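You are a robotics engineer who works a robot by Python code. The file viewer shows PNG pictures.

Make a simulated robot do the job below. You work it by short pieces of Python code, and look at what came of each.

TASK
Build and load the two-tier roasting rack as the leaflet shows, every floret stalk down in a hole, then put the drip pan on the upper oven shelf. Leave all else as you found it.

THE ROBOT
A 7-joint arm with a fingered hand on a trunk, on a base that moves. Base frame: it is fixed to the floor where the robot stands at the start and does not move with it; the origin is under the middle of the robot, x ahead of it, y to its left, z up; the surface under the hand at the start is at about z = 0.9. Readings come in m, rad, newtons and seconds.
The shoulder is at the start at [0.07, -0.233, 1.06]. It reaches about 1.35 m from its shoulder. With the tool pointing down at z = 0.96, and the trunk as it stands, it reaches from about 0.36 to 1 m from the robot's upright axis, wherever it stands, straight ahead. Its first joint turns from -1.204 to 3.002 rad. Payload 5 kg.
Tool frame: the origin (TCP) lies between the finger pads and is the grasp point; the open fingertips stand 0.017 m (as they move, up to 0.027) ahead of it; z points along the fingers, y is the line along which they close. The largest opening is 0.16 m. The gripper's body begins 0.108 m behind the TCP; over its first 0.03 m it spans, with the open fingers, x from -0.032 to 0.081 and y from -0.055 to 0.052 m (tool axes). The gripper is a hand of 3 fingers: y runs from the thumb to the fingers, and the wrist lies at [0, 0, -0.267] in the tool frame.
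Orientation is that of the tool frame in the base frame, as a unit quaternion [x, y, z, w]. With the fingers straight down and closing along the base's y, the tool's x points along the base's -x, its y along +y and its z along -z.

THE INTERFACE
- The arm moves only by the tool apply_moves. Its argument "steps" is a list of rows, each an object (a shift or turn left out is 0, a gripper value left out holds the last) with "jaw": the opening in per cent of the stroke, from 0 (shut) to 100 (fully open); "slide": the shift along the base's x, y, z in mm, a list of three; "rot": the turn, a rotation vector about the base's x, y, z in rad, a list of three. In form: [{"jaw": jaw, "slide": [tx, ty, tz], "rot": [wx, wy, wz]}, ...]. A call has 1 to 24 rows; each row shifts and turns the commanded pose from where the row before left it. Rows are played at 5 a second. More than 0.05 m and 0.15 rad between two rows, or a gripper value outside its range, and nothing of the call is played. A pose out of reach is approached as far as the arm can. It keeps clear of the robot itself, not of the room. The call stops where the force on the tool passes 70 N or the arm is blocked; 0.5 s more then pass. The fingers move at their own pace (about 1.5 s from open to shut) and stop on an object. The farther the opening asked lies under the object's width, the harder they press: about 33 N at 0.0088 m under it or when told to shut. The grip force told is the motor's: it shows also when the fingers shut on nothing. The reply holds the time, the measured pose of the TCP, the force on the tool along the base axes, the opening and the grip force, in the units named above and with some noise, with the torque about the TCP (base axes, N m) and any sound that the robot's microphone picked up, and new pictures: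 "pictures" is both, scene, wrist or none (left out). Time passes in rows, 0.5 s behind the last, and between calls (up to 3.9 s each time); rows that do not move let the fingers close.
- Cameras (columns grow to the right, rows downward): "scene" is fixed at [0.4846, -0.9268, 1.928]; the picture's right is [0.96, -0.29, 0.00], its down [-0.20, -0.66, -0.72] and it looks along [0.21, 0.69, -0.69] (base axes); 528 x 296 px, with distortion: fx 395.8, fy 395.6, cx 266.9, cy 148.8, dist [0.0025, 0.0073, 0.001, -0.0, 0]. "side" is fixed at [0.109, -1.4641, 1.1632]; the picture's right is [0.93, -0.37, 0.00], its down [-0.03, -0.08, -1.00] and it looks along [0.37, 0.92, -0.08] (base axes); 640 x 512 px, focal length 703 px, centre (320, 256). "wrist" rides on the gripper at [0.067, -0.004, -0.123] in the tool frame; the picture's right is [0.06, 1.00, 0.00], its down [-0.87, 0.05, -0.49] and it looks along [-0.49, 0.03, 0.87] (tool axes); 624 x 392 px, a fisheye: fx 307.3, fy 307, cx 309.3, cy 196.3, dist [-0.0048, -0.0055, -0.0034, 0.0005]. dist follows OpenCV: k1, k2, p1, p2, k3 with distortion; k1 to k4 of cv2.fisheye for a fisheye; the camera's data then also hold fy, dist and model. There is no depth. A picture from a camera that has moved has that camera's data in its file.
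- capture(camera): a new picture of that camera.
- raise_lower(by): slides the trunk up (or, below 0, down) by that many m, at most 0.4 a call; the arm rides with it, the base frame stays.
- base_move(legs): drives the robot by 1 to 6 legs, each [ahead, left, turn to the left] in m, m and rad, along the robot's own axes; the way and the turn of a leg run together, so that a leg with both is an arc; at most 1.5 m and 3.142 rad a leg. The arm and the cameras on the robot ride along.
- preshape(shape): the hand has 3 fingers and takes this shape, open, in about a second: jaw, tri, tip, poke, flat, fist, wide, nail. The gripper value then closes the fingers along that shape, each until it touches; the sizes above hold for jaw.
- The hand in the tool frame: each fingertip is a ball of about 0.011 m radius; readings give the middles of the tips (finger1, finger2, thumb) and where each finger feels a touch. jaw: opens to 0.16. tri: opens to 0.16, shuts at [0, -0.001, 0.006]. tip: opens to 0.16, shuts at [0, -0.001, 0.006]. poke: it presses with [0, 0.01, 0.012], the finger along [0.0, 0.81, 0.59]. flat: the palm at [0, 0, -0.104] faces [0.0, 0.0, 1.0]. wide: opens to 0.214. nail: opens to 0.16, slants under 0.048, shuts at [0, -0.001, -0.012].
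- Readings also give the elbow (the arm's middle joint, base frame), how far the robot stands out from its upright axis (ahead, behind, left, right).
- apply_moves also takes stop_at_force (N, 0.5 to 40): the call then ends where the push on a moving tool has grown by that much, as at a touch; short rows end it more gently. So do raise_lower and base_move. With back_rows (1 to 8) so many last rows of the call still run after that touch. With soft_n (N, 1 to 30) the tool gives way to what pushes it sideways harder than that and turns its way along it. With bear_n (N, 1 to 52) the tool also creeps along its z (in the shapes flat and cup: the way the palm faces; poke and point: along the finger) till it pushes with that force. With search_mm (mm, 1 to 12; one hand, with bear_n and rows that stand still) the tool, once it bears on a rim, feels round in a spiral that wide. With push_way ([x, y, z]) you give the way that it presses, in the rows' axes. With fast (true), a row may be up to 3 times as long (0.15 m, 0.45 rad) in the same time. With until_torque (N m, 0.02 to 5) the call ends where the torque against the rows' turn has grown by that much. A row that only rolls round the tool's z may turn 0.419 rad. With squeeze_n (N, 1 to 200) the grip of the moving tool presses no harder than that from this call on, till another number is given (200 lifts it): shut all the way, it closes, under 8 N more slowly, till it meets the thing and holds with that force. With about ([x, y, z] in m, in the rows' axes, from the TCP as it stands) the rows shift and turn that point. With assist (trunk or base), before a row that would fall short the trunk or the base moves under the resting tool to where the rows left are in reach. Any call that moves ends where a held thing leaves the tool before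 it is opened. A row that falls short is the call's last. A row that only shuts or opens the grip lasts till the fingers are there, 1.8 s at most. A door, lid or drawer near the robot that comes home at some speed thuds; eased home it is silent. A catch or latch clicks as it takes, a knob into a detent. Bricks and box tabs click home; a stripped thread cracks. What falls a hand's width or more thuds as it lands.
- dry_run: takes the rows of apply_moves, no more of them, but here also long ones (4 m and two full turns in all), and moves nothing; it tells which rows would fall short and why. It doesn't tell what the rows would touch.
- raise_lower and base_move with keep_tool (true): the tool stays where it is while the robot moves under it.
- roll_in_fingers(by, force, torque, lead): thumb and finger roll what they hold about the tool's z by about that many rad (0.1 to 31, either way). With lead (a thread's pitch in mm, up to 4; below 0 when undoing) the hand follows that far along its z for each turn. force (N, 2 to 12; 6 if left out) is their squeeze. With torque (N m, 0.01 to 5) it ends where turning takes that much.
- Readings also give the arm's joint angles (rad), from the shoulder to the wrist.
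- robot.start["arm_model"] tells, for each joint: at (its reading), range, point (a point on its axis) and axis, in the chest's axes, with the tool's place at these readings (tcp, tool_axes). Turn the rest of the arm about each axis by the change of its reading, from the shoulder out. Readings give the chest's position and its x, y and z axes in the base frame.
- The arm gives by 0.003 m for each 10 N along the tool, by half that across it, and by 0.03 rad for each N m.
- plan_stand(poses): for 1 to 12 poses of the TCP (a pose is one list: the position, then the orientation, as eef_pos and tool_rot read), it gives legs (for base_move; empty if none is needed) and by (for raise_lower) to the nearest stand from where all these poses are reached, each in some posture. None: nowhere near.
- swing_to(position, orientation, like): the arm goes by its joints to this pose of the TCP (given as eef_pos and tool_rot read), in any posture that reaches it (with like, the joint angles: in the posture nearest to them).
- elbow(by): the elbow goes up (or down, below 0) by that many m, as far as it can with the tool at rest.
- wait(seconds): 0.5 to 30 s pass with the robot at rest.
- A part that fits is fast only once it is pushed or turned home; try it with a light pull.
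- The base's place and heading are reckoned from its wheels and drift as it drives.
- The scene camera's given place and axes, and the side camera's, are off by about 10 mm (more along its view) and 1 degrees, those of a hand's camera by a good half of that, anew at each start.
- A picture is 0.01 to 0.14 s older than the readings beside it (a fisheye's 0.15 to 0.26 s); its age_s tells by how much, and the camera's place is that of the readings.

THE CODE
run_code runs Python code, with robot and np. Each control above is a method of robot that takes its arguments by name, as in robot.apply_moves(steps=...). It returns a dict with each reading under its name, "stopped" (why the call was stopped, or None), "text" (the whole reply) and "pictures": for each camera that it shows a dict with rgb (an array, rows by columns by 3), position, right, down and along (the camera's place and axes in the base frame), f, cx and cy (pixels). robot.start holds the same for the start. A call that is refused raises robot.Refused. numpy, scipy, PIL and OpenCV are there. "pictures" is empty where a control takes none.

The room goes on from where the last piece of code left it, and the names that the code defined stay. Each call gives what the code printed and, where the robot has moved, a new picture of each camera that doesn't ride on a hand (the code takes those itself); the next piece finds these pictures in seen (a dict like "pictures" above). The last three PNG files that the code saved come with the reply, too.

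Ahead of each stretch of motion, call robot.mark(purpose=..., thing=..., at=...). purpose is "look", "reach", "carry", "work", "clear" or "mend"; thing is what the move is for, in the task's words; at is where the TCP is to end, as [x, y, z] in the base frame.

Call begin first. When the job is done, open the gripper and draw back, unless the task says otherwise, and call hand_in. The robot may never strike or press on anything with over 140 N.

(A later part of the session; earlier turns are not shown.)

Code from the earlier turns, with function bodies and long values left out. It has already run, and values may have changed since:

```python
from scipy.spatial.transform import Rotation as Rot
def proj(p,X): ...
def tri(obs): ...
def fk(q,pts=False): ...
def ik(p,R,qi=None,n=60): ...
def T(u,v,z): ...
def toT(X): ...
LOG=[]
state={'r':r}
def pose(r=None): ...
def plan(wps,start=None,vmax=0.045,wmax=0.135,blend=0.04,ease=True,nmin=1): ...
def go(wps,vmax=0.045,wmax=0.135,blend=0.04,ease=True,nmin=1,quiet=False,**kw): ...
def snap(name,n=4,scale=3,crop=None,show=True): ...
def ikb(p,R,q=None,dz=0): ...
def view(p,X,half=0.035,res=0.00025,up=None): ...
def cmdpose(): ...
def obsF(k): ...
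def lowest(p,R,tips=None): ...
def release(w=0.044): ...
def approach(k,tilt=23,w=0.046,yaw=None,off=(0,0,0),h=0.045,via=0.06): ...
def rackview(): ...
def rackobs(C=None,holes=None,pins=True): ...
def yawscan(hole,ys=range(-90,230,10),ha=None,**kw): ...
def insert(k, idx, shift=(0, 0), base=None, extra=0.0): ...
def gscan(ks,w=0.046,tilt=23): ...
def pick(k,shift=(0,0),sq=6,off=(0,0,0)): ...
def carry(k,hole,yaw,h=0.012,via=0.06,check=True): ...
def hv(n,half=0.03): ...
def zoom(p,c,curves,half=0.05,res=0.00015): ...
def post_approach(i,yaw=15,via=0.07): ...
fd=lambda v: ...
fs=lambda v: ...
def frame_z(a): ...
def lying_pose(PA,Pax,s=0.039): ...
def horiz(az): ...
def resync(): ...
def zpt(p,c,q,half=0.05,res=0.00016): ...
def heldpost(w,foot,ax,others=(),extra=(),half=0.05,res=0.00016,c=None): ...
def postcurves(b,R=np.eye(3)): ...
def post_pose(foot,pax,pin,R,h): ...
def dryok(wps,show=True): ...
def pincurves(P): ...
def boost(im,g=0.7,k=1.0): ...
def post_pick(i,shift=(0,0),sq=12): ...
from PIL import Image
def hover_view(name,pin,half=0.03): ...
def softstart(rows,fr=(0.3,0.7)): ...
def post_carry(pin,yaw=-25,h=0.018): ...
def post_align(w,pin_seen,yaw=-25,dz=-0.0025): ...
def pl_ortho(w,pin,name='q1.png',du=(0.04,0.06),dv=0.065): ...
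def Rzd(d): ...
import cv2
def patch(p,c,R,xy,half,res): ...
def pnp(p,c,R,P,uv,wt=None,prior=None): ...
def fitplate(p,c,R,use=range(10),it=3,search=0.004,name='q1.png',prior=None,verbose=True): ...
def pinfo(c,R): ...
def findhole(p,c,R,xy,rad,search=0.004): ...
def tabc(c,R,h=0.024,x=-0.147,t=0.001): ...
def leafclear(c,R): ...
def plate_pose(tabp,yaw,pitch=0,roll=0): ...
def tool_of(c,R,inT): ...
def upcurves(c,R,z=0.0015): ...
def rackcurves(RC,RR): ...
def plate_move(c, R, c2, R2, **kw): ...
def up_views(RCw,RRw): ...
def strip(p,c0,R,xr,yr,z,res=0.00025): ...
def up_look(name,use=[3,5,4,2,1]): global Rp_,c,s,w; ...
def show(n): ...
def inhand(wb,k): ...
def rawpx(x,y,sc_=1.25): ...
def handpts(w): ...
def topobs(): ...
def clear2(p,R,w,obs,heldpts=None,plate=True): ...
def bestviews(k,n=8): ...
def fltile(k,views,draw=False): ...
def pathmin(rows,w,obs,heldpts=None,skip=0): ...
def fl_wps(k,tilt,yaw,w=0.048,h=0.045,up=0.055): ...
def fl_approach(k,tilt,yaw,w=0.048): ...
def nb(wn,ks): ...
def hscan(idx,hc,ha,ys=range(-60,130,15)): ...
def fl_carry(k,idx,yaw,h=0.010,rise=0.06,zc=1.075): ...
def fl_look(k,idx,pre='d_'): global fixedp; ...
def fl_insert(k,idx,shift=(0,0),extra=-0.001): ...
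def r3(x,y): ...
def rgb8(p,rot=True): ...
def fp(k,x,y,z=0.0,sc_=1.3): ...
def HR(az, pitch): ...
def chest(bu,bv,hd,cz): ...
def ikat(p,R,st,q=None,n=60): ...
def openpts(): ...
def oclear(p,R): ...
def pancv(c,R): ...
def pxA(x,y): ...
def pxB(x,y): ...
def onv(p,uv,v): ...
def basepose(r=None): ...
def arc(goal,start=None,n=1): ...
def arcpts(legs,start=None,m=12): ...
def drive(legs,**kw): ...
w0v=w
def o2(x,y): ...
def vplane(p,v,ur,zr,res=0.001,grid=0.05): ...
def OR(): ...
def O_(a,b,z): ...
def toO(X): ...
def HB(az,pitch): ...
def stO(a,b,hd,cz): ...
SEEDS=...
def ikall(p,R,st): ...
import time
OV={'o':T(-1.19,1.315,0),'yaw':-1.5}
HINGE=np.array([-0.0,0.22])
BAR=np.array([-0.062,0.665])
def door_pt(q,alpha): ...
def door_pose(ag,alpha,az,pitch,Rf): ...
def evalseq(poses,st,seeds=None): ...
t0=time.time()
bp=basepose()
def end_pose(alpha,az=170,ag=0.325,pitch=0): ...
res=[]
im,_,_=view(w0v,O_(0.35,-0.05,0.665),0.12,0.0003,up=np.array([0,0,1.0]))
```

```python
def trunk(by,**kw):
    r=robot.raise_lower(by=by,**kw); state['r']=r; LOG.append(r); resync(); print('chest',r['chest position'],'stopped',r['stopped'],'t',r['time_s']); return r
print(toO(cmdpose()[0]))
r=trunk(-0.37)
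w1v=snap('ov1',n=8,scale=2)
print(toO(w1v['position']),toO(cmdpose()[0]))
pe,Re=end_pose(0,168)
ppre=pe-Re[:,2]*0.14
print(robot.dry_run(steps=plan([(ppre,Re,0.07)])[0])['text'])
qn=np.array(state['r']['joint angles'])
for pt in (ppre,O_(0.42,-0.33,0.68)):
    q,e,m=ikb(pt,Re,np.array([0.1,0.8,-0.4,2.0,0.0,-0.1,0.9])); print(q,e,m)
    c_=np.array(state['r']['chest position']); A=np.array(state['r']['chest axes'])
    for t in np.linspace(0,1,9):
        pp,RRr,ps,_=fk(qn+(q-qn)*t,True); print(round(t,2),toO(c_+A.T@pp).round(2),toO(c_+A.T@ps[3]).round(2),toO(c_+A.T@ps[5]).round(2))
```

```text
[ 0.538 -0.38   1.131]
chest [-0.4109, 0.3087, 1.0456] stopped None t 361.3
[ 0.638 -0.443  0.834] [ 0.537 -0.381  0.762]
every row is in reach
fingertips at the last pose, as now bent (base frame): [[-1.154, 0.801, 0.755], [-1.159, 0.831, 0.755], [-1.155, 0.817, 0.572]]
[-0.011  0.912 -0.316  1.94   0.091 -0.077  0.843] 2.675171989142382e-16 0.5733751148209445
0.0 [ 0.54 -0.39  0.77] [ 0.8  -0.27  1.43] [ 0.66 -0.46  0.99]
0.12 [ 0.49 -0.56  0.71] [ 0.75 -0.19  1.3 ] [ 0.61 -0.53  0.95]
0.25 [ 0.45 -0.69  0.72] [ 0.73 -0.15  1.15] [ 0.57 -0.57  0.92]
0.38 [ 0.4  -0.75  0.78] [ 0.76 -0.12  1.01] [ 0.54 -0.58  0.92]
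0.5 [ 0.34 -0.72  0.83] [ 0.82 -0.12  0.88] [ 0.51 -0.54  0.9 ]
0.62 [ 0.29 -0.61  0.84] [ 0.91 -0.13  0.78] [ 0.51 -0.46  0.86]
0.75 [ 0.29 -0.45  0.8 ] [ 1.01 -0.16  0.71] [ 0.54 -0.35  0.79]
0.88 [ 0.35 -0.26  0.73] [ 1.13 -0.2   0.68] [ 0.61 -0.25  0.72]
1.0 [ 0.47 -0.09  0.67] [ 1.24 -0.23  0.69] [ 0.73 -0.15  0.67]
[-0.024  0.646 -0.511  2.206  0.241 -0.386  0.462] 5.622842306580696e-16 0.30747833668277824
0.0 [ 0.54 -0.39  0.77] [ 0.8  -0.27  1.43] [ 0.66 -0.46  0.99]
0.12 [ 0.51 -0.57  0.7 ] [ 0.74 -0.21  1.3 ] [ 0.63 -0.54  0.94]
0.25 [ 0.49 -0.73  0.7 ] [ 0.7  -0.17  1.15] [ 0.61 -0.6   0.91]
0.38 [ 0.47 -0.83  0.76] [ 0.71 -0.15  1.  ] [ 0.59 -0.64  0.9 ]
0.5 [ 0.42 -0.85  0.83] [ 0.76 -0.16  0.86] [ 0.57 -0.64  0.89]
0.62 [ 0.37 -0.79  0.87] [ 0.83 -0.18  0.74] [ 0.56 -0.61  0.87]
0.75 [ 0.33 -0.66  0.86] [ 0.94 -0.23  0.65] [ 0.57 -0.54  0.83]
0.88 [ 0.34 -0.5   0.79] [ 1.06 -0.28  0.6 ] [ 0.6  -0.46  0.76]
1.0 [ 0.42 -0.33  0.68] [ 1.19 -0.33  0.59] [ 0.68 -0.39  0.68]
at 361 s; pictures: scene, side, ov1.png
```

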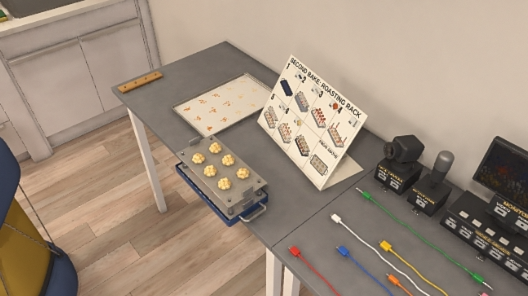

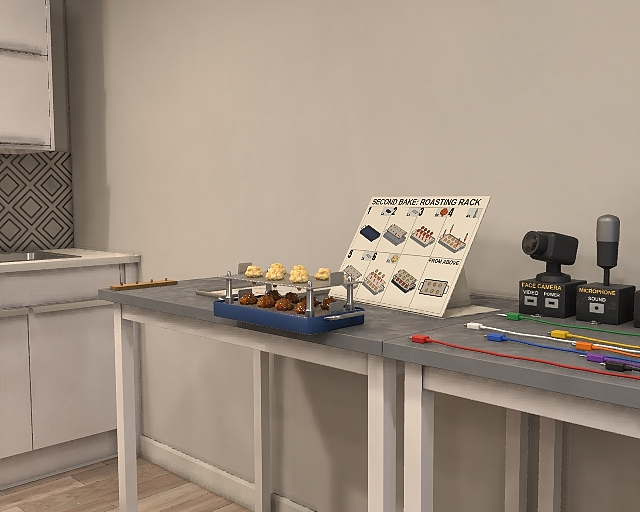

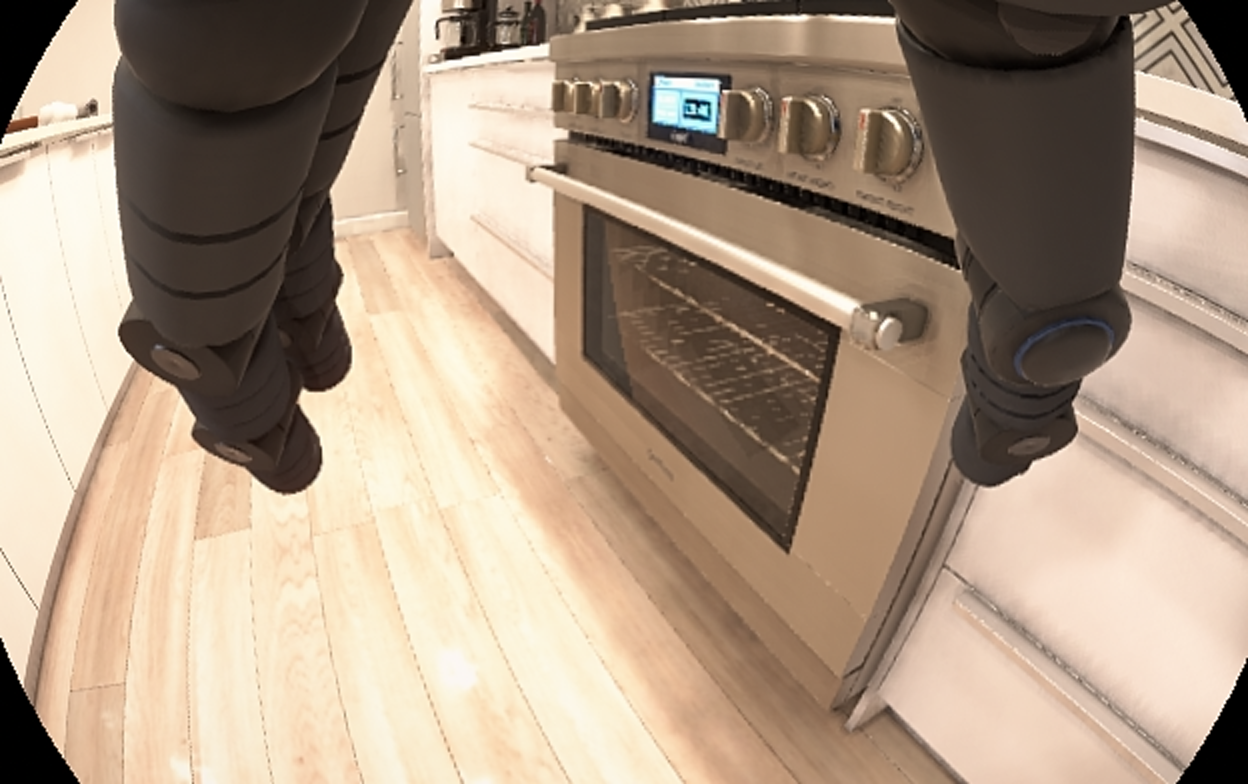

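```python
PT2={}
for nm,a,b in [('cap',(801,632),(888,334)),('winBR',(742,706),(790,553)),('winBL',(585,505),(583,357)),('winTR',(771,619),(841,329)),('barL',(534,350),(530,173)),('BL',(566,528),(559,404)),('knob',(797,495),(868,142)),('dispTL',(640,312),(650,72)),('dispBR',(695,408),(727,155))]:
    X,e=tri([(w0v,o2(*a)),(w1v,o2(*b))]); PT2[nm]=X; print(nm,toO(X),e)
def oplane(p,b,ar,zr,res=0.001,grid=0.05):
    ga,gz=np.meshgrid(np.arange(ar[0],ar[1],res),np.arange(zr[1],zr[0],-res))
    X=OV['o']+np.c_[ga.ravel(),0*ga.ravel()+b,gz.ravel()]@OR().T
    uv=np.asarray(proj(p,X)).reshape(ga.shape+(2,)).astype(np.float32)
    im=np.ascontiguousarray(np.clip(cv2.remap(p['rgb'].astype(np.float32),uv[...,0],uv[...,1],cv2.INTER_CUBIC),0,255).astype(np.uint8))
    for u in np.arange(np.ceil(ar[0]/grid)*grid,ar[1],grid):
        i=int((u-ar[0])/res); cv2.line(im,(i,0),(i,10),(255,0,0),1); cv2.putText(im,'%d'%round(u*1000),(i-15,22),0,0.33,(255,0,0),1)
    for z in np.arange(np.ceil(zr[0]/grid)*grid,zr[1],grid):
        j=int((zr[1]-z)/res); cv2.line(im,(0,j),(10,j),(255,0,0),1); cv2.putText(im,'%d'%round(z*1000),(12,j+3),0,0.33,(255,0,0),1)
    return im
Image.fromarray(np.hstack([oplane(w0v,0,(-0.5,0.55),(0.05,1.0),0.0013),oplane(w1v,0,(-0.5,0.55),(0.05,1.0),0.0013)])).save('q0.png')
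```

```text
cap [ 0.364 -0.04   0.653] [array([0.6, 0.2]), array([-0.9, -0.2])]
winBR [0.261 0.025 0.292] [array([0.2, 0.1]), array([-0.3, -0.1])]
winBL [-0.338  0.017  0.306] [array([ 0.8, -0. ]), array([-0.9,  0. ])]
winTR [ 0.322 -0.051  0.641] [array([0.9, 0.2]), array([-1.2, -0.3])]
barL [-0.464 -0.041  0.651] [array([ 0.5, -0. ]), array([-0.6,  0. ])]
BL [-0.463  0.019  0.133] [array([ 1.2, -0.1]), array([-1.3,  0.1])]
knob [ 0.292 -0.022  0.8  ] [array([-0.6, -0.2]), array([0.8, 0.1])]
dispTL [-0.139  0.02   0.846] [array([0.8, 0. ]), array([-0.9, -0. ])]
dispBR [0.012 0.041 0.744] [array([-1.4, -0.2]), array([1.6, 0.2])]
at 361 s; pictures: q0.png
```

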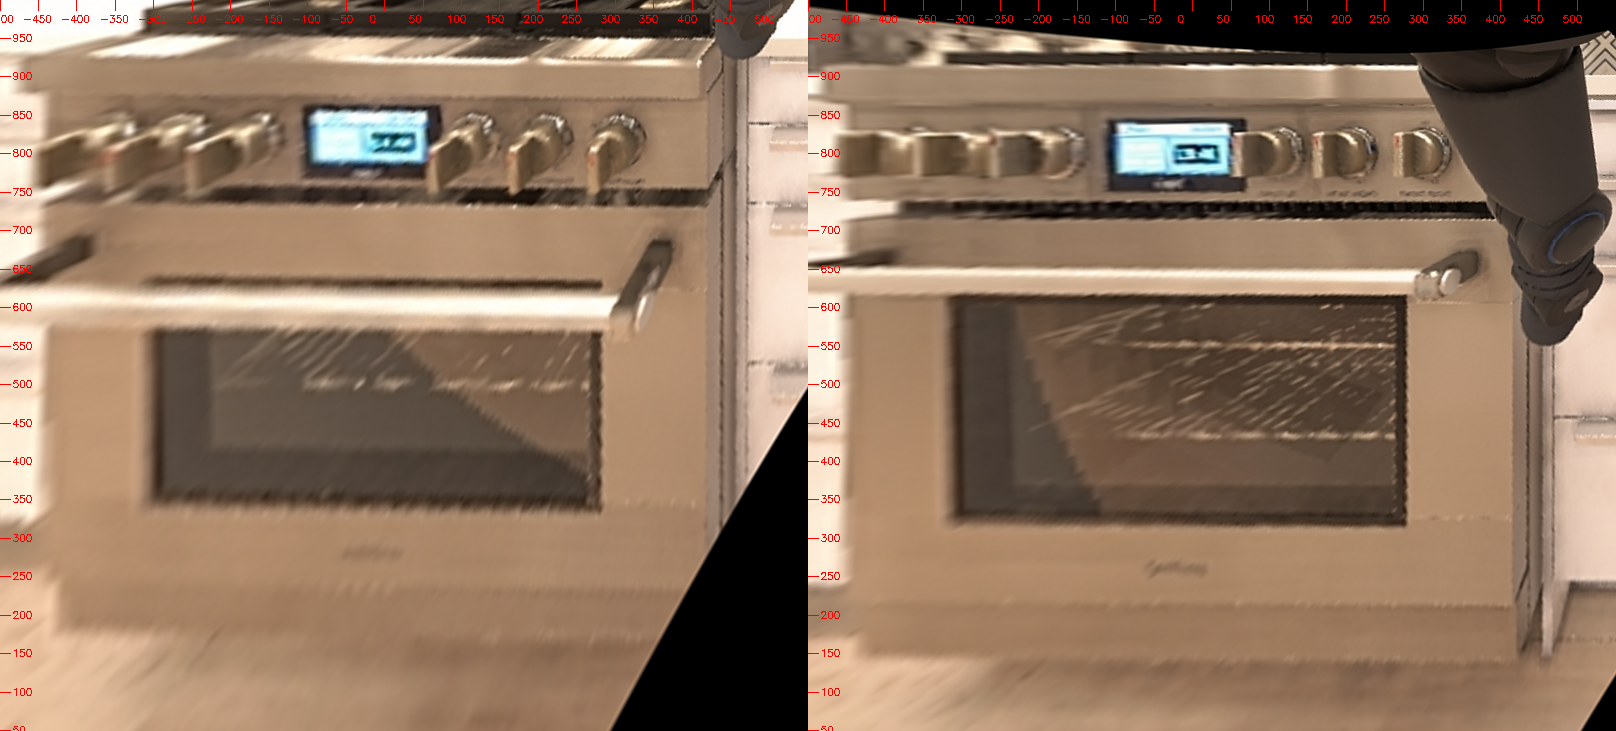

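```python
show(end_pose); show(door_pt); show(go)
print(state['r'].keys())
print(state['r']['text'])
p=snap('ov2',4,2)
```

```text
Traceback (most recent call last):
  File "code170", line 1, in <module>
    show(end_pose); show(door_pt); show(go)
    ~~~~^^^^^^^^^^
  File "code124", line 3, in show
    f=globals()[n]; print('==',n,inspect.signature(f));
      ~~~~~~~~~^^^
KeyError: <function end_pose at 0x7f2c25c47240>
at 361 s; pictures: none, as the robot has not moved
```

```python
show('end_pose'); show('door_pt'); show('go'); show('play')
print(state['r'].keys())
print(state['r']['text'])
p=snap('ov2',4,2)
```

```text
== end_pose (alpha, az=170, ag=0.325, pitch=0)
    door_pt BAR alpha call2 unpack_se ->b, z
    Rot from_rotvec|self OR call0 None None s2 0 t2 [] np radians|self alpha call1 * call1 as_matrix|self call0 HB az OV 'yaw' [] + pitch call2 @ ->R
    O_ ag, b z call3 R np array|self l0 (0, 0, 0.005) list_exte call1 @ - R t2 return_va
== door_pt (q, alpha)
    np radians|self alpha call1 ->a np asarray|self q call1 HINGE - ->d
    HINGE np array|self d 0 [] np cos|self a call1 * d 1 [] np sin|self a call1 * - d 0 [] np sin|self a call1 * d 1 [] np cos|self a call1 * + l2 call1 + return_va
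== go (wps, vmax=0.045, wmax=0.135, blend=0.04, ease=True, nmin=1, quiet=False, **kw)
    plan wps, vmax wmax, blend ease, nmin ('vmax', 'wmax', 'blend', 'ease', 'nmin') call6 unpack_se ->rows, end
    play rows t1 m0 kw dict_merg call1 ->r, end 2 [] state 'jaw' ->
    pose r call1 unpack_se ->p, R
    quiet to_bool pop_jump_:to L1 brief r call1 pop_top print '    err mm' toT p, end 0 [] - call1 1000 * round|self 1 call1 'deg' np degrees|self Rot from_matrix|self R, end 1 [] T @ call1 as_rotvec|self call0 call1 round|self 2 call1 'rows' len rows call1 call6 pop_top
    r return_va
== play (rows, **kw)
    len rows call1 ->n int np ceil|self n 24 / call1 call1 ->k 0 ->i
    range k call1 get_iter for_iter:to L7 ->c
    int np ceil|self n, i - k, c - / call1 call1 ->m, rows i, i m + binary_sl ->part robot apply_moves () 'steps' part m1 kw dict_merg call1 ->r, i m += ->i, r state 'r' -> LOG append|self r call1 pop_top
    state 'cmd' [] unpack_se ->p, R
    part get_iter for_iter:to L3 ->row
    p np array|self row get|self 'slide' l0 (0, 0, 0) list_exte call2 call1 1000 / + ->p Rot from_rotvec|self row get|self 'rot' l0 (0, 0, 0) list_exte call2 call1 as_matrix|self call0 R @ ->R jump_back:to L2
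    end_for pop_top
    r 'stopped' [] to_bool pop_jump_:to L4 kw get|self 'bear_n' call1 to_bool pop_jump_:to L4 kw get|self 'soft_n' call1 to_bool pop_jump_:to L6
    pose call0 unpack_se ->p1, R1 campose call0 unpack_se ->p2, R2 p1, p2 + 2 / Rot from_matrix|self R1, R2 l2 call1 mean|self call0 as_matrix|self call0 t2 state 'cmd' ->
    r 'stopped' [] to_bool pop_jump_:to L5 pop_top
    r return_va
    jump_back:to L1
    p, R t2 state 'cmd' -> jump_back:to L1
    end_for pop_top
    r return_va
dict_keys(['stopped', 'text', 'time_s', 'eef_pos', 'tool_rot', 'wrist_force', 'moment', 'opening', 'grip_force', 'shape', 'fingertips', 'joint angles', 'elbow', 'trunk travel left (down, up)', 'robot x, y, heading', 'stands out', 'chest position', 'chest axes', 'pictures'])
time_s: 361.3
eef_pos: [-0.976, 0.5765, 0.7619]
tool_rot: [0.959, -0.083, -0.269, -0.026]
wrist_force: [0.1, 0.2, 0.1]
moment: [-0.01, 0.01, 0.02]
opening: 0.1595
grip_force: 0.1
shape: jaw
fingertips: [[0.015, 0.0916, 0.0054], [-0.0153, 0.0908, 0.0059], [-0.0001, -0.092, 0.0053]]
joint angles: [2.416, 0.342, -2.55, 2.517, -0.757, -0.456, 1.819]
elbow: [-0.7764, 0.7853, 1.4259]
trunk travel left (down, up): [-0.436, 0.504]
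robot x, y, heading: [-0.4083, 0.3076, 2.956]
stands out: [0.639, 0.28, 0.28, 0.499]
chest position: [-0.4109, 0.3087, 1.0456]
chest axes: [[-0.9829, 0.1839, -0.0036], [-0.1839, -0.9829, 0.0031], [-0.003, 0.0037, 1.0]]
at 361 s; pictures: ov2.png
```

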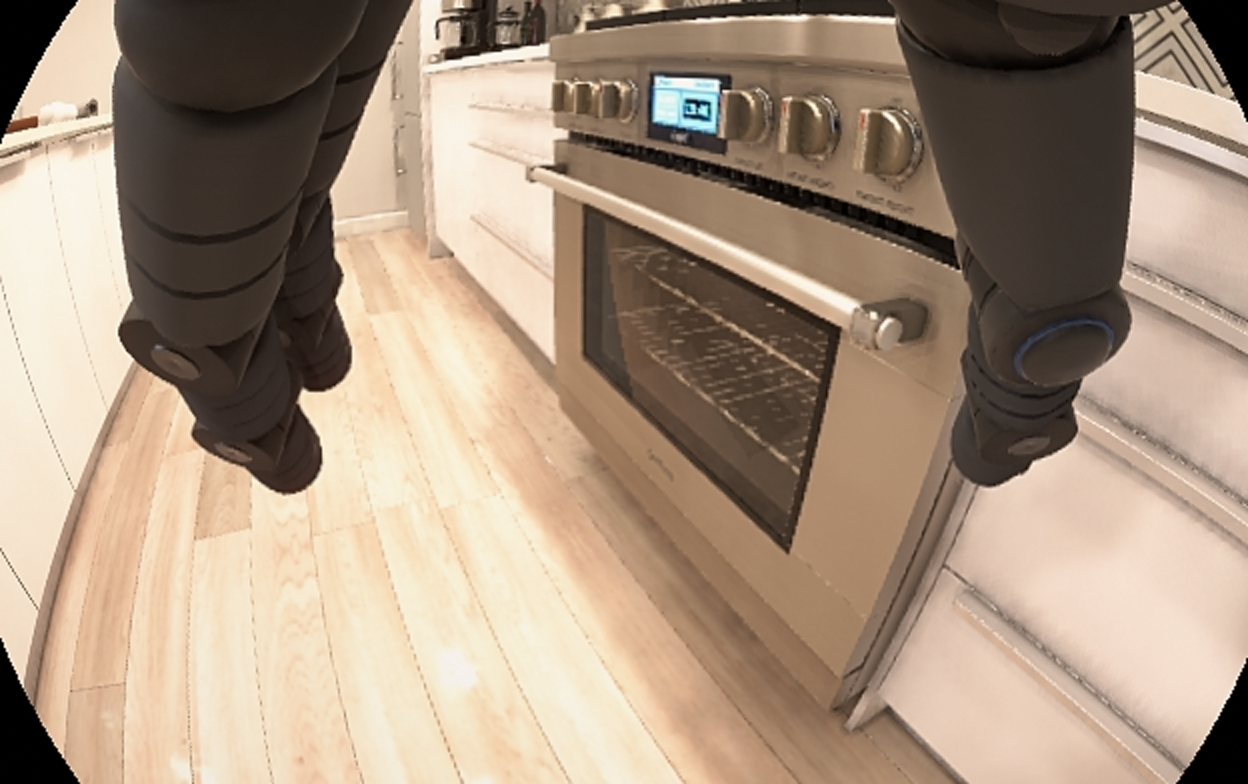

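```python
HINGE=np.array([0.03,0.20]); BAR=np.array([-0.04,0.652])
pe,Re=end_pose(0,169,0.315)
print(toO(pe), Re.round(2))
ppre=pe-0.14*Re[:,2]
print(toO(ppre))
r=state['r']; print('elbow',toO(np.array(r['elbow'])))
show('evalseq'); show('ikat'); show('dryok'); show('stO'); show('ikb')
wps=[(ppre,Re,0.07),(pe,Re,0.07)]+[(*end_pose(al,169,0.315),0.07) for al in range(10,91,10)]
print(dryok(wps))
```

```text
[ 0.32  -0.041  0.652] [[ 0.19 -0.   -0.98]
 [-0.98 -0.   -0.19]
 [ 0.    1.   -0.  ]]
[ 0.457 -0.068  0.652]
elbow [ 0.802 -0.263  1.426]
== evalseq (poses, st, seeds=None)
    None ->best
    seeds pop_jump_:to L1 seeds jump_forw:to L2 SEEDS get_iter for_iter:to L14 ->q_
    l0 ->ms, q_ ->q True ->ok l0 ->qs l0 ->es
    enumerate poses call1 get_iter for_iter:to L10 unpack_se ->i unpack_se ->p, R
    ikat p, R st, q i 0 compare_o:bool(==) pop_jump_:to L5 35 jump_forw:to L6 18 ('n',) call5 unpack_se ->qn, e ->m ->ps
    e 0.002 compare_o:bool(>) pop_jump_:to L7 i to_bool pop_jump_:to L8 np abs|self qn, q - call1 max|self call0 0.9 compare_o:bool(>) pop_jump_:to L8 False ->ok pop_top jump_forw:to L11
    qn ->q, ms append|self m call1 pop_top qs append|self q call1 pop_top es append|self ps call1 pop_top
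    np linspace|self ps 3 [] ps 6 [] 5 call3 ->seg np vstack|self seg toT p call1 l2 call1 ->seg
    np min|self np hypot|self seg None None s2 0 t2 [] st 0 [] - seg None None s2 1 t2 [] st 1 [] - call2 np where|self seg None None s2 2 t2 [] 0.33 compare_o:< 0.35 0.29 call3 - call1 0 compare_o:bool(<) pop_jump_:to L9 jump_back:to L4 False ->ok pop_top jump_forw:to L11
    end_for pop_top
    ok to_bool pop_jump_:to L12 jump_back:to L3 best pop_jump_:to L13 min ms call1 best 0 [] compare_o:bool(>) pop_jump_:to L13 jump_back:to L3 min ms call1 qs, es t3 ->best jump_back:to L3
    end_for pop_top
    best return_va
== ikat (p, R, st, q=None, n=60)
    chest st call0 unpack_se ->c_, A
    None ->best
    q pop_jump_:to L1 q l1 jump_forw:to L2 QS get_iter for_iter:to L5 ->qi
    ik A, p c_ - @ A, R @ qi, n ('n',) call4 ->o
    best pop_jump_:to L4 o 1 [] 0.001 compare_o:> o 2 [] unary_neg t2 best 1 [] 0.001 compare_o:> best 2 [] unary_neg t2 compare_o:bool(<) pop_jump_:to L4 jump_back:to L3 o ->best jump_back:to L3
    end_for pop_top
    fk best 0 [] True call2 2 [] ->ps
    best 0 [] best 1 [] best 2 [] np array|self ps get_iter x swap l0 swap get_iter for_iter:to L7 ->x toT c_, A T x @ + call1 list_appe jump_back:to L6 end_for pop_top swap ->x call1 t4 return_va
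    swap pop_top
    swap ->x reraise
== dryok (wps, show=True)
    1.0 ->f
    plan wps 0.045 f * 0.135 f * ('vmax', 'wmax') call3 0 [] ->rows
    len rows call1 24 compare_o:bool(<=) pop_jump_:to L2 jump_forw:to L3
    f 1.15 *= ->f
    jump_back:to L1
    robot dry_run|self rows ('steps',) call1 'text' [] ->t, t startswith|self 'every' call1 ->ok
    show to_bool pop_jump_:to L4 ok to_bool pop_jump_:to L4 print t call1 pop_top
    ok return_va
== stO (a, b, hd, cz)
    toT O_ a, b 0 call3 call1 unpack_se ->u, v ->_, u v, hd OV 'yaw' [] + cz t4 return_va
== ikb (p, R, q=None, dz=0)
    state 'r' [] ->r np array|self r 'chest position' [] call1 0 0 dz l3 + ->c np array|self r 'chest axes' [] call1 ->A ik A, p c - @ A, R @ q pop_jump_:to L1 r 'joint angles' [] 40 ('n',) call4 return_va q 40 ('n',) call4 return_va
True
at 361 s; pictures: scene, side
```

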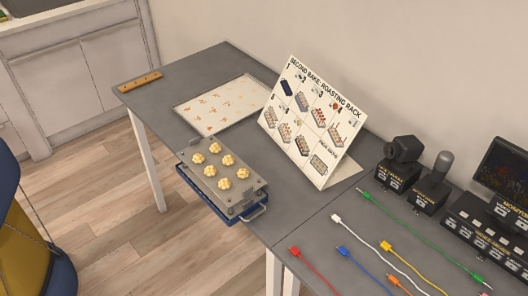

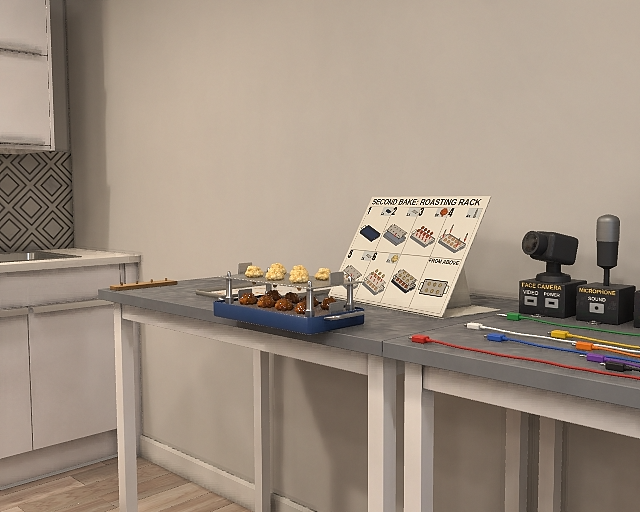

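```python
r=state['r']
def chain(q):
    c=np.array(state['r']['chest position']);A=np.array(state['r']['chest axes'])
    ps=fk(q,True)[2]
    return np.array([toO(c+A.T@x) for x in ps])
q=np.array(r['joint angles'])
print(chain(q).round(3))
from scipy.spatial.transform import Slerp
p0,R0=pose()
sl=Slerp([0,1],Rot.from_matrix([R0,Re]))
seq=[(p0+(ppre-p0)*t,sl(t).as_matrix()) for t in np.linspace(0.1,1,10)]+[(ppre+(pe-ppre)*t,Re) for t in (0.5,1)]+[end_pose(al,169,0.315) for al in range(10,91,10)]
for p,R in seq:
    o=ikb(p,R,q); q=o[0]; ch=chain(q)
    print(toO(p).round(2),q.round(2),round(o[1],4),round(o[2],2),'elb',ch[3].round(2),'wr',ch[6].round(2))
print([ (j['range']) for j in robot.start['arm_model']['joints']] if 'joints' in robot.start['arm_model'] else robot.start['arm_model'])
```

```text
[[ 0.983 -0.687  1.046]
 [ 1.031 -0.613  1.046]
 [ 0.973 -0.509  1.165]
 [ 0.804 -0.266  1.427]
 [ 0.66  -0.476  1.085]
 [ 0.657 -0.462  0.992]
 [ 0.633 -0.446  0.946]]
[ 0.53 -0.35  0.75] [ 1.88  0.85 -1.84  2.18 -1.27  0.15  3.  ] 0.403 0.0 elb [ 0.92 -0.07  1.16] wr [ 0.56 -0.33  0.96]
[ 0.52 -0.32  0.74] [ 1.53  0.99 -1.43  2.14 -1.35  0.06  3.  ] 0.3677 0.0 elb [ 0.99 -0.05  1.04] wr [ 0.57 -0.28  0.94]
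[ 0.51 -0.29  0.73] [ 1.17  1.05 -1.04  2.1  -1.36  0.02  3.  ] 0.3309 0.0 elb [ 1.04 -0.06  0.94] wr [ 0.59 -0.23  0.92]
[ 0.51 -0.26  0.72] [ 0.76  0.98 -0.53  2.04 -1.42 -0.02  3.  ] 0.2894 0.0 elb [ 1.07 -0.09  0.83] wr [ 0.61 -0.18  0.89]
[ 0.5  -0.22  0.71] [ 0.5   0.81 -0.14  1.96 -1.47 -0.09  3.  ] 0.2482 0.0 elb [ 1.06 -0.15  0.72] wr [ 0.62 -0.15  0.86]
[ 0.49 -0.19  0.7 ] [ 0.39  0.69  0.08  1.87 -1.47 -0.09  3.  ] 0.2117 0.0 elb [ 1.05 -0.2   0.66] wr [ 0.63 -0.11  0.83]
[ 0.48 -0.16  0.68] [ 0.35  0.57  0.23  1.77 -1.47 -0.08  3.  ] 0.1772 0.0 elb [ 1.04 -0.25  0.62] wr [ 0.64 -0.07  0.79]
[ 0.47 -0.13  0.67] [ 0.33  0.47  0.36  1.66 -1.47 -0.05  3.  ] 0.1455 0.0 elb [ 1.01 -0.28  0.59] wr [ 0.65 -0.03  0.75]
[ 0.47 -0.1   0.66] [ 0.34  0.39  0.46  1.53 -1.47 -0.    3.  ] 0.1165 0.0 elb [ 0.98 -0.31  0.57] wr [ 0.65 -0.01  0.7 ]
[ 0.46 -0.07  0.65] [ 0.37  0.33  0.55  1.39 -1.47  0.06  3.  ] 0.0891 0.0 elb [ 0.95 -0.33  0.57] wr [0.65 0.02 0.66]
[ 0.39 -0.05  0.65] [ 0.48  0.29  0.52  1.24 -1.47 -0.02  3.  ] 0.0636 0.0 elb [ 0.89 -0.31  0.59] wr [0.58 0.03 0.65]
[ 0.32 -0.04  0.65] [ 0.6   0.27  0.47  1.06 -1.47 -0.07  3.  ] 0.0305 0.0 elb [ 0.84 -0.29  0.62] wr [0.52 0.04 0.65]
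[ 0.32 -0.12  0.63] [ 0.46  0.23  0.38  1.32 -1.39 -0.08  3.  ] 0.0185 0.0 elb [ 0.88 -0.35  0.57] wr [ 0.52 -0.04  0.64]
[ 0.32 -0.19  0.6 ] [ 0.32  0.28  0.19  1.51 -1.19 -0.04  3.  ] 0.0 0.0 elb [ 0.95 -0.37  0.55] wr [ 0.52 -0.12  0.62]
[ 0.32 -0.26  0.56] [ 0.22  0.23  0.13  1.6  -1.1  -0.13  2.82] 0.0 0.18 elb [ 0.97 -0.41  0.52] wr [ 0.52 -0.19  0.59]
[ 0.32 -0.31  0.5 ] [ 0.13  0.19  0.07  1.65 -1.   -0.21  2.6 ] 0.0 0.41 elb [ 0.99 -0.46  0.5 ] wr [ 0.52 -0.26  0.55]
[ 0.32 -0.36  0.44] [ 0.06  0.16 -0.01  1.64 -0.87 -0.24  2.34] 0.0 0.56 elb [ 1.02 -0.5   0.49] wr [ 0.52 -0.31  0.49]
[ 0.32 -0.4   0.36] [ 0.01  0.15 -0.1   1.58 -0.7  -0.22  2.07] 0.0 0.55 elb [ 1.04 -0.52  0.49] wr [ 0.52 -0.36  0.43]
[ 0.32 -0.42  0.29] [-0.01  0.15 -0.21  1.47 -0.52 -0.15  1.83] 0.0 0.55 elb [ 1.04 -0.53  0.49] wr [ 0.52 -0.39  0.36]
[ 0.32 -0.43  0.21] [ 0.01  0.16 -0.31  1.31 -0.36 -0.03  1.63] 0.0 0.56 elb [ 1.03 -0.53  0.49] wr [ 0.52 -0.41  0.28]
[ 0.32 -0.42  0.13] [ 0.08  0.14 -0.41  1.09 -0.22  0.13  1.46] 0.0 0.55 elb [ 1.   -0.52  0.49] wr [ 0.52 -0.42  0.2 ]
{'at': [2.30279, 0.24539, -1.99805, 1.45124, -1.46084, 0.72065, 1.09013], 'range': [[-1.15192, 2.96706], [-0.40143, 2.56563], [-2.56563, 2.56563], [0.03491, 2.51327], [-1.46608, 1.46608], [-2.00713, 2.00713], [-3.00197, 3.00197]], 'point': [[0.065, -0.1429, 0.0012], [0.065, -0.2308, 0.0014], [0.1861, -0.2715, 0.1113], [0.4852, -0.3331, 0.3617], [0.7326, 0.0133, 0.3522], [0.7883, -0.0157, 0.282], [0.7888, -0.0159, 0.227]], 'axis': [[0.0, -1.0, 0.0023], [0.6719, -0.0017, -0.7407], [0.7185, -0.2414, 0.6523], [-0.5369, 0.4037, 0.7408], [0.6606, -0.3449, 0.6668], [0.4626, 0.8866, 0.0002], [0.0083, -0.0041, -1.0]], 'slides': [False, False, False, False, False, False, False], 'tcp': [0.7906, -0.0168, 0.0153], 'tool_axes':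 [[-1.0, 0.0002, -0.0083], [0.0002, 1.0, -0.0041], [0.0083, -0.0041, -1.0]]}
at 361 s; pictures: none, as the robot has not moved
```

```python
q0=np.array(state['r']['joint angles'])
def tcp_of(q):
    c=np.array(state['r']['chest position']);A=np.array(state['r']['chest axes'])
    o=fk(q,True)
    return c+A.T@o[0], A.T@o[1]
print(tcp_of(q0), pose())
pp=O_(0.47,-0.13,0.66)
for seed in ([0,0.9,-0.3,1.95,0.1,-0.1,0.85],[0,0.5,0,1.95,0.1,-0.1,0.85],[0.3,0.5,-0.3,1.95,0.1,-0.1,0.85]):
    o=ikb(pp,Re,np.array(seed)); print(o[0].round(2),o[1:],chain(o[0])[3].round(2))
q1=o[0]
for t in np.linspace(0,1,11):
    q=q0+(q1-q0)*t; ch=chain(q); p,R=tcp_of(q)
    print(round(t,1),'tcp',toO(p).round(2),'elb',ch[3].round(2),'wr',ch[6].round(2))
q=q1
for p,R in [(ppre,Re),(pe,Re)]+[end_pose(al,169,0.315) for al in range(10,91,10)]:
    o=ikb(p,R,q); q=o[0]; ch=chain(q)
    print(toO(p).round(2),q.round(2),round(o[1],4),round(o[2],2),'elb',ch[3].round(2),'wr',ch[6].round(2))
```

```text
(array([-1.185,  0.471,  1.058]), array([[-0.799,  0.351,  0.488],
       [ 0.296,  0.936, -0.19 ],
       [-0.524, -0.008, -0.852]])) (array([-0.976,  0.577,  0.762]), array([[ 0.841, -0.173, -0.512],
       [-0.145, -0.985,  0.095],
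       [-0.52 , -0.005, -0.854]]))
[ 0.47  1.35 -1.4   2.51  0.86 -0.62 -1.48] (np.float64(0.27987513020336297), np.float64(0.0)) [ 1.24 -0.12  0.87]
[ 0.54  0.18  0.29  2.51 -1.11 -1.36  3.  ] (np.float64(0.29237779444150014), np.float64(0.0)) [ 0.86 -0.41  0.55]
[ 0.54  0.18  0.29  2.51 -1.11 -1.36  3.  ] (np.float64(0.2925181564470464), np.float64(0.0)) [ 0.86 -0.41  0.55]
0.0 tcp [ 0.3  -0.4   1.06] elb [ 0.73 -0.3   1.4 ] wr [ 0.31 -0.4   1.27]
0.1 tcp [ 0.27 -0.51  1.03] elb [ 0.68 -0.28  1.33] wr [ 0.28 -0.48  1.24]
0.2 tcp [ 0.25 -0.59  1.03] elb [ 0.64 -0.26  1.25] wr [ 0.27 -0.52  1.22]
0.3 tcp [ 0.24 -0.64  1.04] elb [ 0.61 -0.25  1.16] wr [ 0.27 -0.53  1.22]
0.4 tcp [ 0.24 -0.65  1.07] elb [ 0.6  -0.25  1.06] wr [ 0.27 -0.5   1.22]
0.5 tcp [ 0.23 -0.61  1.09] elb [ 0.6  -0.25  0.96] wr [ 0.28 -0.43  1.19]
0.6 tcp [ 0.22 -0.53  1.07] elb [ 0.62 -0.27  0.87] wr [ 0.29 -0.34  1.14]
0.7 tcp [ 0.23 -0.42  1.02] elb [ 0.66 -0.29  0.77] wr [ 0.33 -0.24  1.05]
0.8 tcp [ 0.26 -0.31  0.93] elb [ 0.71 -0.32  0.69] wr [ 0.4  -0.15  0.92]
0.9 tcp [ 0.34 -0.21  0.79] elb [ 0.78 -0.36  0.61] wr [ 0.51 -0.08  0.78]
1.0 tcp [ 0.46 -0.13  0.63] elb [ 0.86 -0.41  0.55] wr [ 0.66 -0.05  0.63]
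[ 0.46 -0.07  0.65] [ 0.62  0.27  0.27  2.38 -1.09 -1.37  3.  ] 0.2871 0.0 elb [ 0.86 -0.35  0.58] wr [0.66 0.01 0.65]
[ 0.32 -0.04  0.65] [ 0.87  0.19  0.42  2.01 -1.07 -1.73  3.  ] 0.2224 0.0 elb [ 0.74 -0.33  0.66] wr [0.52 0.03 0.65]
[ 0.32 -0.12  0.63] [ 0.76  0.08  0.35  2.27 -1.08 -1.72  3.  ] 0.2065 0.0 elb [ 0.74 -0.4   0.61] wr [ 0.52 -0.04  0.64]
[ 0.32 -0.19  0.6 ] [ 0.67 -0.03  0.32  2.45 -1.07 -1.77  3.  ] 0.1667 0.0 elb [ 0.74 -0.48  0.58] wr [ 0.52 -0.12  0.62]
[ 0.32 -0.26  0.56] [ 0.6  -0.16  0.36  2.51 -1.07 -1.86  3.  ] 0.0962 0.0 elb [ 0.73 -0.56  0.57] wr [ 0.51 -0.2   0.58]
[ 0.32 -0.31  0.5 ] [ 0.49 -0.24  0.3   2.51 -0.95 -1.9   3.  ] 0.0502 0.0 elb [ 0.76 -0.63  0.55] wr [ 0.5  -0.27  0.51]
[ 0.32 -0.36  0.44] [ 0.29 -0.21  0.06  2.51 -0.66 -1.79  2.77] 0.0804 0.0 elb [ 0.84 -0.67  0.52] wr [ 0.51 -0.34  0.44]
[ 0.32 -0.4   0.36] [ 0.17 -0.14 -0.14  2.51 -0.38 -1.67  2.49] 0.0587 0.0 elb [ 0.91 -0.68  0.5 ] wr [ 0.52 -0.37  0.39]
[ 0.32 -0.42  0.29] [ 0.1  -0.06 -0.32  2.5  -0.14 -1.52  2.25] 0.0 0.02 elb [ 0.96 -0.66  0.49] wr [ 0.52 -0.39  0.36]
[ 0.32 -0.43  0.21] [ 0.1   0.   -0.46  2.34  0.05 -1.35  2.03] 0.0 0.17 elb [ 0.98 -0.64  0.49] wr [ 0.52 -0.41  0.28]
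[ 0.32 -0.42  0.13] [ 0.15  0.05 -0.57  2.12  0.2  -1.15  1.85] 0.0 0.39 elb [ 0.97 -0.6   0.49] wr [ 0.52 -0.42  0.2 ]
at 361 s; pictures: none, as the robot has not moved
```

```python
show('fk'); show('ik')
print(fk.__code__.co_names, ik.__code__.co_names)
import types
used=set()
for n,f in list(globals().items()):
    if isinstance(f,types.FunctionType):
        def names(c):
            s=set(c.co_names)
            for k in c.co_consts:
                if isinstance(k,types.CodeType): s|=names(k)
            return s
        for x in names(f.__code__):
            if x in globals() and not isinstance(globals()[x],(types.FunctionType,types.ModuleType,type)):
                used.add((x,n))
from collections import defaultdict
dd=defaultdict(list)
for x,n in used: dd[x].append(n)
for x in sorted(dd): print(x,dd[x][:6])
```

```text
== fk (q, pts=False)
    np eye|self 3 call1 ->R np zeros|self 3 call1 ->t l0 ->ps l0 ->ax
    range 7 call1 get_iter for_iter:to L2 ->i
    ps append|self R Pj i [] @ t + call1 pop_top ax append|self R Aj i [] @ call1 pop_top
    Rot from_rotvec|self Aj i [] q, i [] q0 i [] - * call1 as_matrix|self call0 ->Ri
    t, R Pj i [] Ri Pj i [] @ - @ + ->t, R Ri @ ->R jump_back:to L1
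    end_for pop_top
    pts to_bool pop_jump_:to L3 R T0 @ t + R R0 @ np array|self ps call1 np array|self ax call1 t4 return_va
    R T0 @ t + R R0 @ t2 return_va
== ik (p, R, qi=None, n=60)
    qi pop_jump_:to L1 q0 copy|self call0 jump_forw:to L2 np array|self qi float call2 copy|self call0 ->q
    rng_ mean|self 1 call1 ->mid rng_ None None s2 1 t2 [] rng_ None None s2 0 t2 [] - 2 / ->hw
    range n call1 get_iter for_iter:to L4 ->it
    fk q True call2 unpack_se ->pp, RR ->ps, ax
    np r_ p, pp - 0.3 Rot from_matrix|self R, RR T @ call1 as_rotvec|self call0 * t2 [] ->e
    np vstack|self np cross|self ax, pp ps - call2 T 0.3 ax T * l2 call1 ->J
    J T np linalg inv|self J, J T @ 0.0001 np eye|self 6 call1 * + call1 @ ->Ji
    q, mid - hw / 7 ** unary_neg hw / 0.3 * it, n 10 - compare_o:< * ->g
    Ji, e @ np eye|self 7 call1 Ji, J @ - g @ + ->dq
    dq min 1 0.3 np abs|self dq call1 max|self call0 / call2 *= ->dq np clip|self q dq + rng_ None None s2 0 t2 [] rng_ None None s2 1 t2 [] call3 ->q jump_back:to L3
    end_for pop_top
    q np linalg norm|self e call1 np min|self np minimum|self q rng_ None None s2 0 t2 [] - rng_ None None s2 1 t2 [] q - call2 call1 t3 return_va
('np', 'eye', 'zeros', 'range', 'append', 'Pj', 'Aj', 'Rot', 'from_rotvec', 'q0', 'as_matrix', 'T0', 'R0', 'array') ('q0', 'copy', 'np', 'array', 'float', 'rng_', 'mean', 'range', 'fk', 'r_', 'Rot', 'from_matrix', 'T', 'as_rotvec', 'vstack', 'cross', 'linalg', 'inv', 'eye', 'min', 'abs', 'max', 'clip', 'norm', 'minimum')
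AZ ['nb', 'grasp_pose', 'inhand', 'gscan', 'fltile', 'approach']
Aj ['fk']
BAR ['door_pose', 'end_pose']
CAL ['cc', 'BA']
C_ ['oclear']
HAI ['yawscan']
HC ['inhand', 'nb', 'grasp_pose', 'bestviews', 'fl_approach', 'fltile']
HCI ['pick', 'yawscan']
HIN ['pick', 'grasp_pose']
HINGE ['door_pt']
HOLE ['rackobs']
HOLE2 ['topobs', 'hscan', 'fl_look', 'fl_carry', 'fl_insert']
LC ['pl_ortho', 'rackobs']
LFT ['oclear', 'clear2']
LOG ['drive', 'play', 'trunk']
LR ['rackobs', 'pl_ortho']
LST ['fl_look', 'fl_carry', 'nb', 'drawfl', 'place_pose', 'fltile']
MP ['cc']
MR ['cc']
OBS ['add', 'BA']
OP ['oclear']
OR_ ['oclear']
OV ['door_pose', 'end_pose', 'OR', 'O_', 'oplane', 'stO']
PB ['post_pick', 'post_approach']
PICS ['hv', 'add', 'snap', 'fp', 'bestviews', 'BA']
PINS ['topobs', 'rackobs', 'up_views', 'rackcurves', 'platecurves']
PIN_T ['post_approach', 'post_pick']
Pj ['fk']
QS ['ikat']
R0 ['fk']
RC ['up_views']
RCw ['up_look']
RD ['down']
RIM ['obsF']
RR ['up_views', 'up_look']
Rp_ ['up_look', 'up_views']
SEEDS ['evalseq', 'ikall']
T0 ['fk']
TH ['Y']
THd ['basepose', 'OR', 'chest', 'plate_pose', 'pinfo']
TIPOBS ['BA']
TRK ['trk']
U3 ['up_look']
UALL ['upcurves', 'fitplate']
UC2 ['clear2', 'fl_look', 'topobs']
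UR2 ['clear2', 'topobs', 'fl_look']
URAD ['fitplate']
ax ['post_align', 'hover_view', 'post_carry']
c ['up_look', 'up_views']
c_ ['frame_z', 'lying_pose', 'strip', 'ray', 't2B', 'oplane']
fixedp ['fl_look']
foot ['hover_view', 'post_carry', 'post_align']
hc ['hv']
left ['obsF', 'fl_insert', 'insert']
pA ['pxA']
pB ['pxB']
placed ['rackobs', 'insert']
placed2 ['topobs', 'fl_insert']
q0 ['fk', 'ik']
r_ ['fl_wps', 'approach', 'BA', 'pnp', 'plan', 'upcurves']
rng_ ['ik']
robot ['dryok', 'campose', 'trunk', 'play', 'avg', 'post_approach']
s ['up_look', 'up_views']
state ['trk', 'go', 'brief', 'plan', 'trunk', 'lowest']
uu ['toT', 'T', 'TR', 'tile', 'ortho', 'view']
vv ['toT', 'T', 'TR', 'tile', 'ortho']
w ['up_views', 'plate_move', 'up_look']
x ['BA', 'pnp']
at 361 s; pictures: none, as the robot has not moved
```

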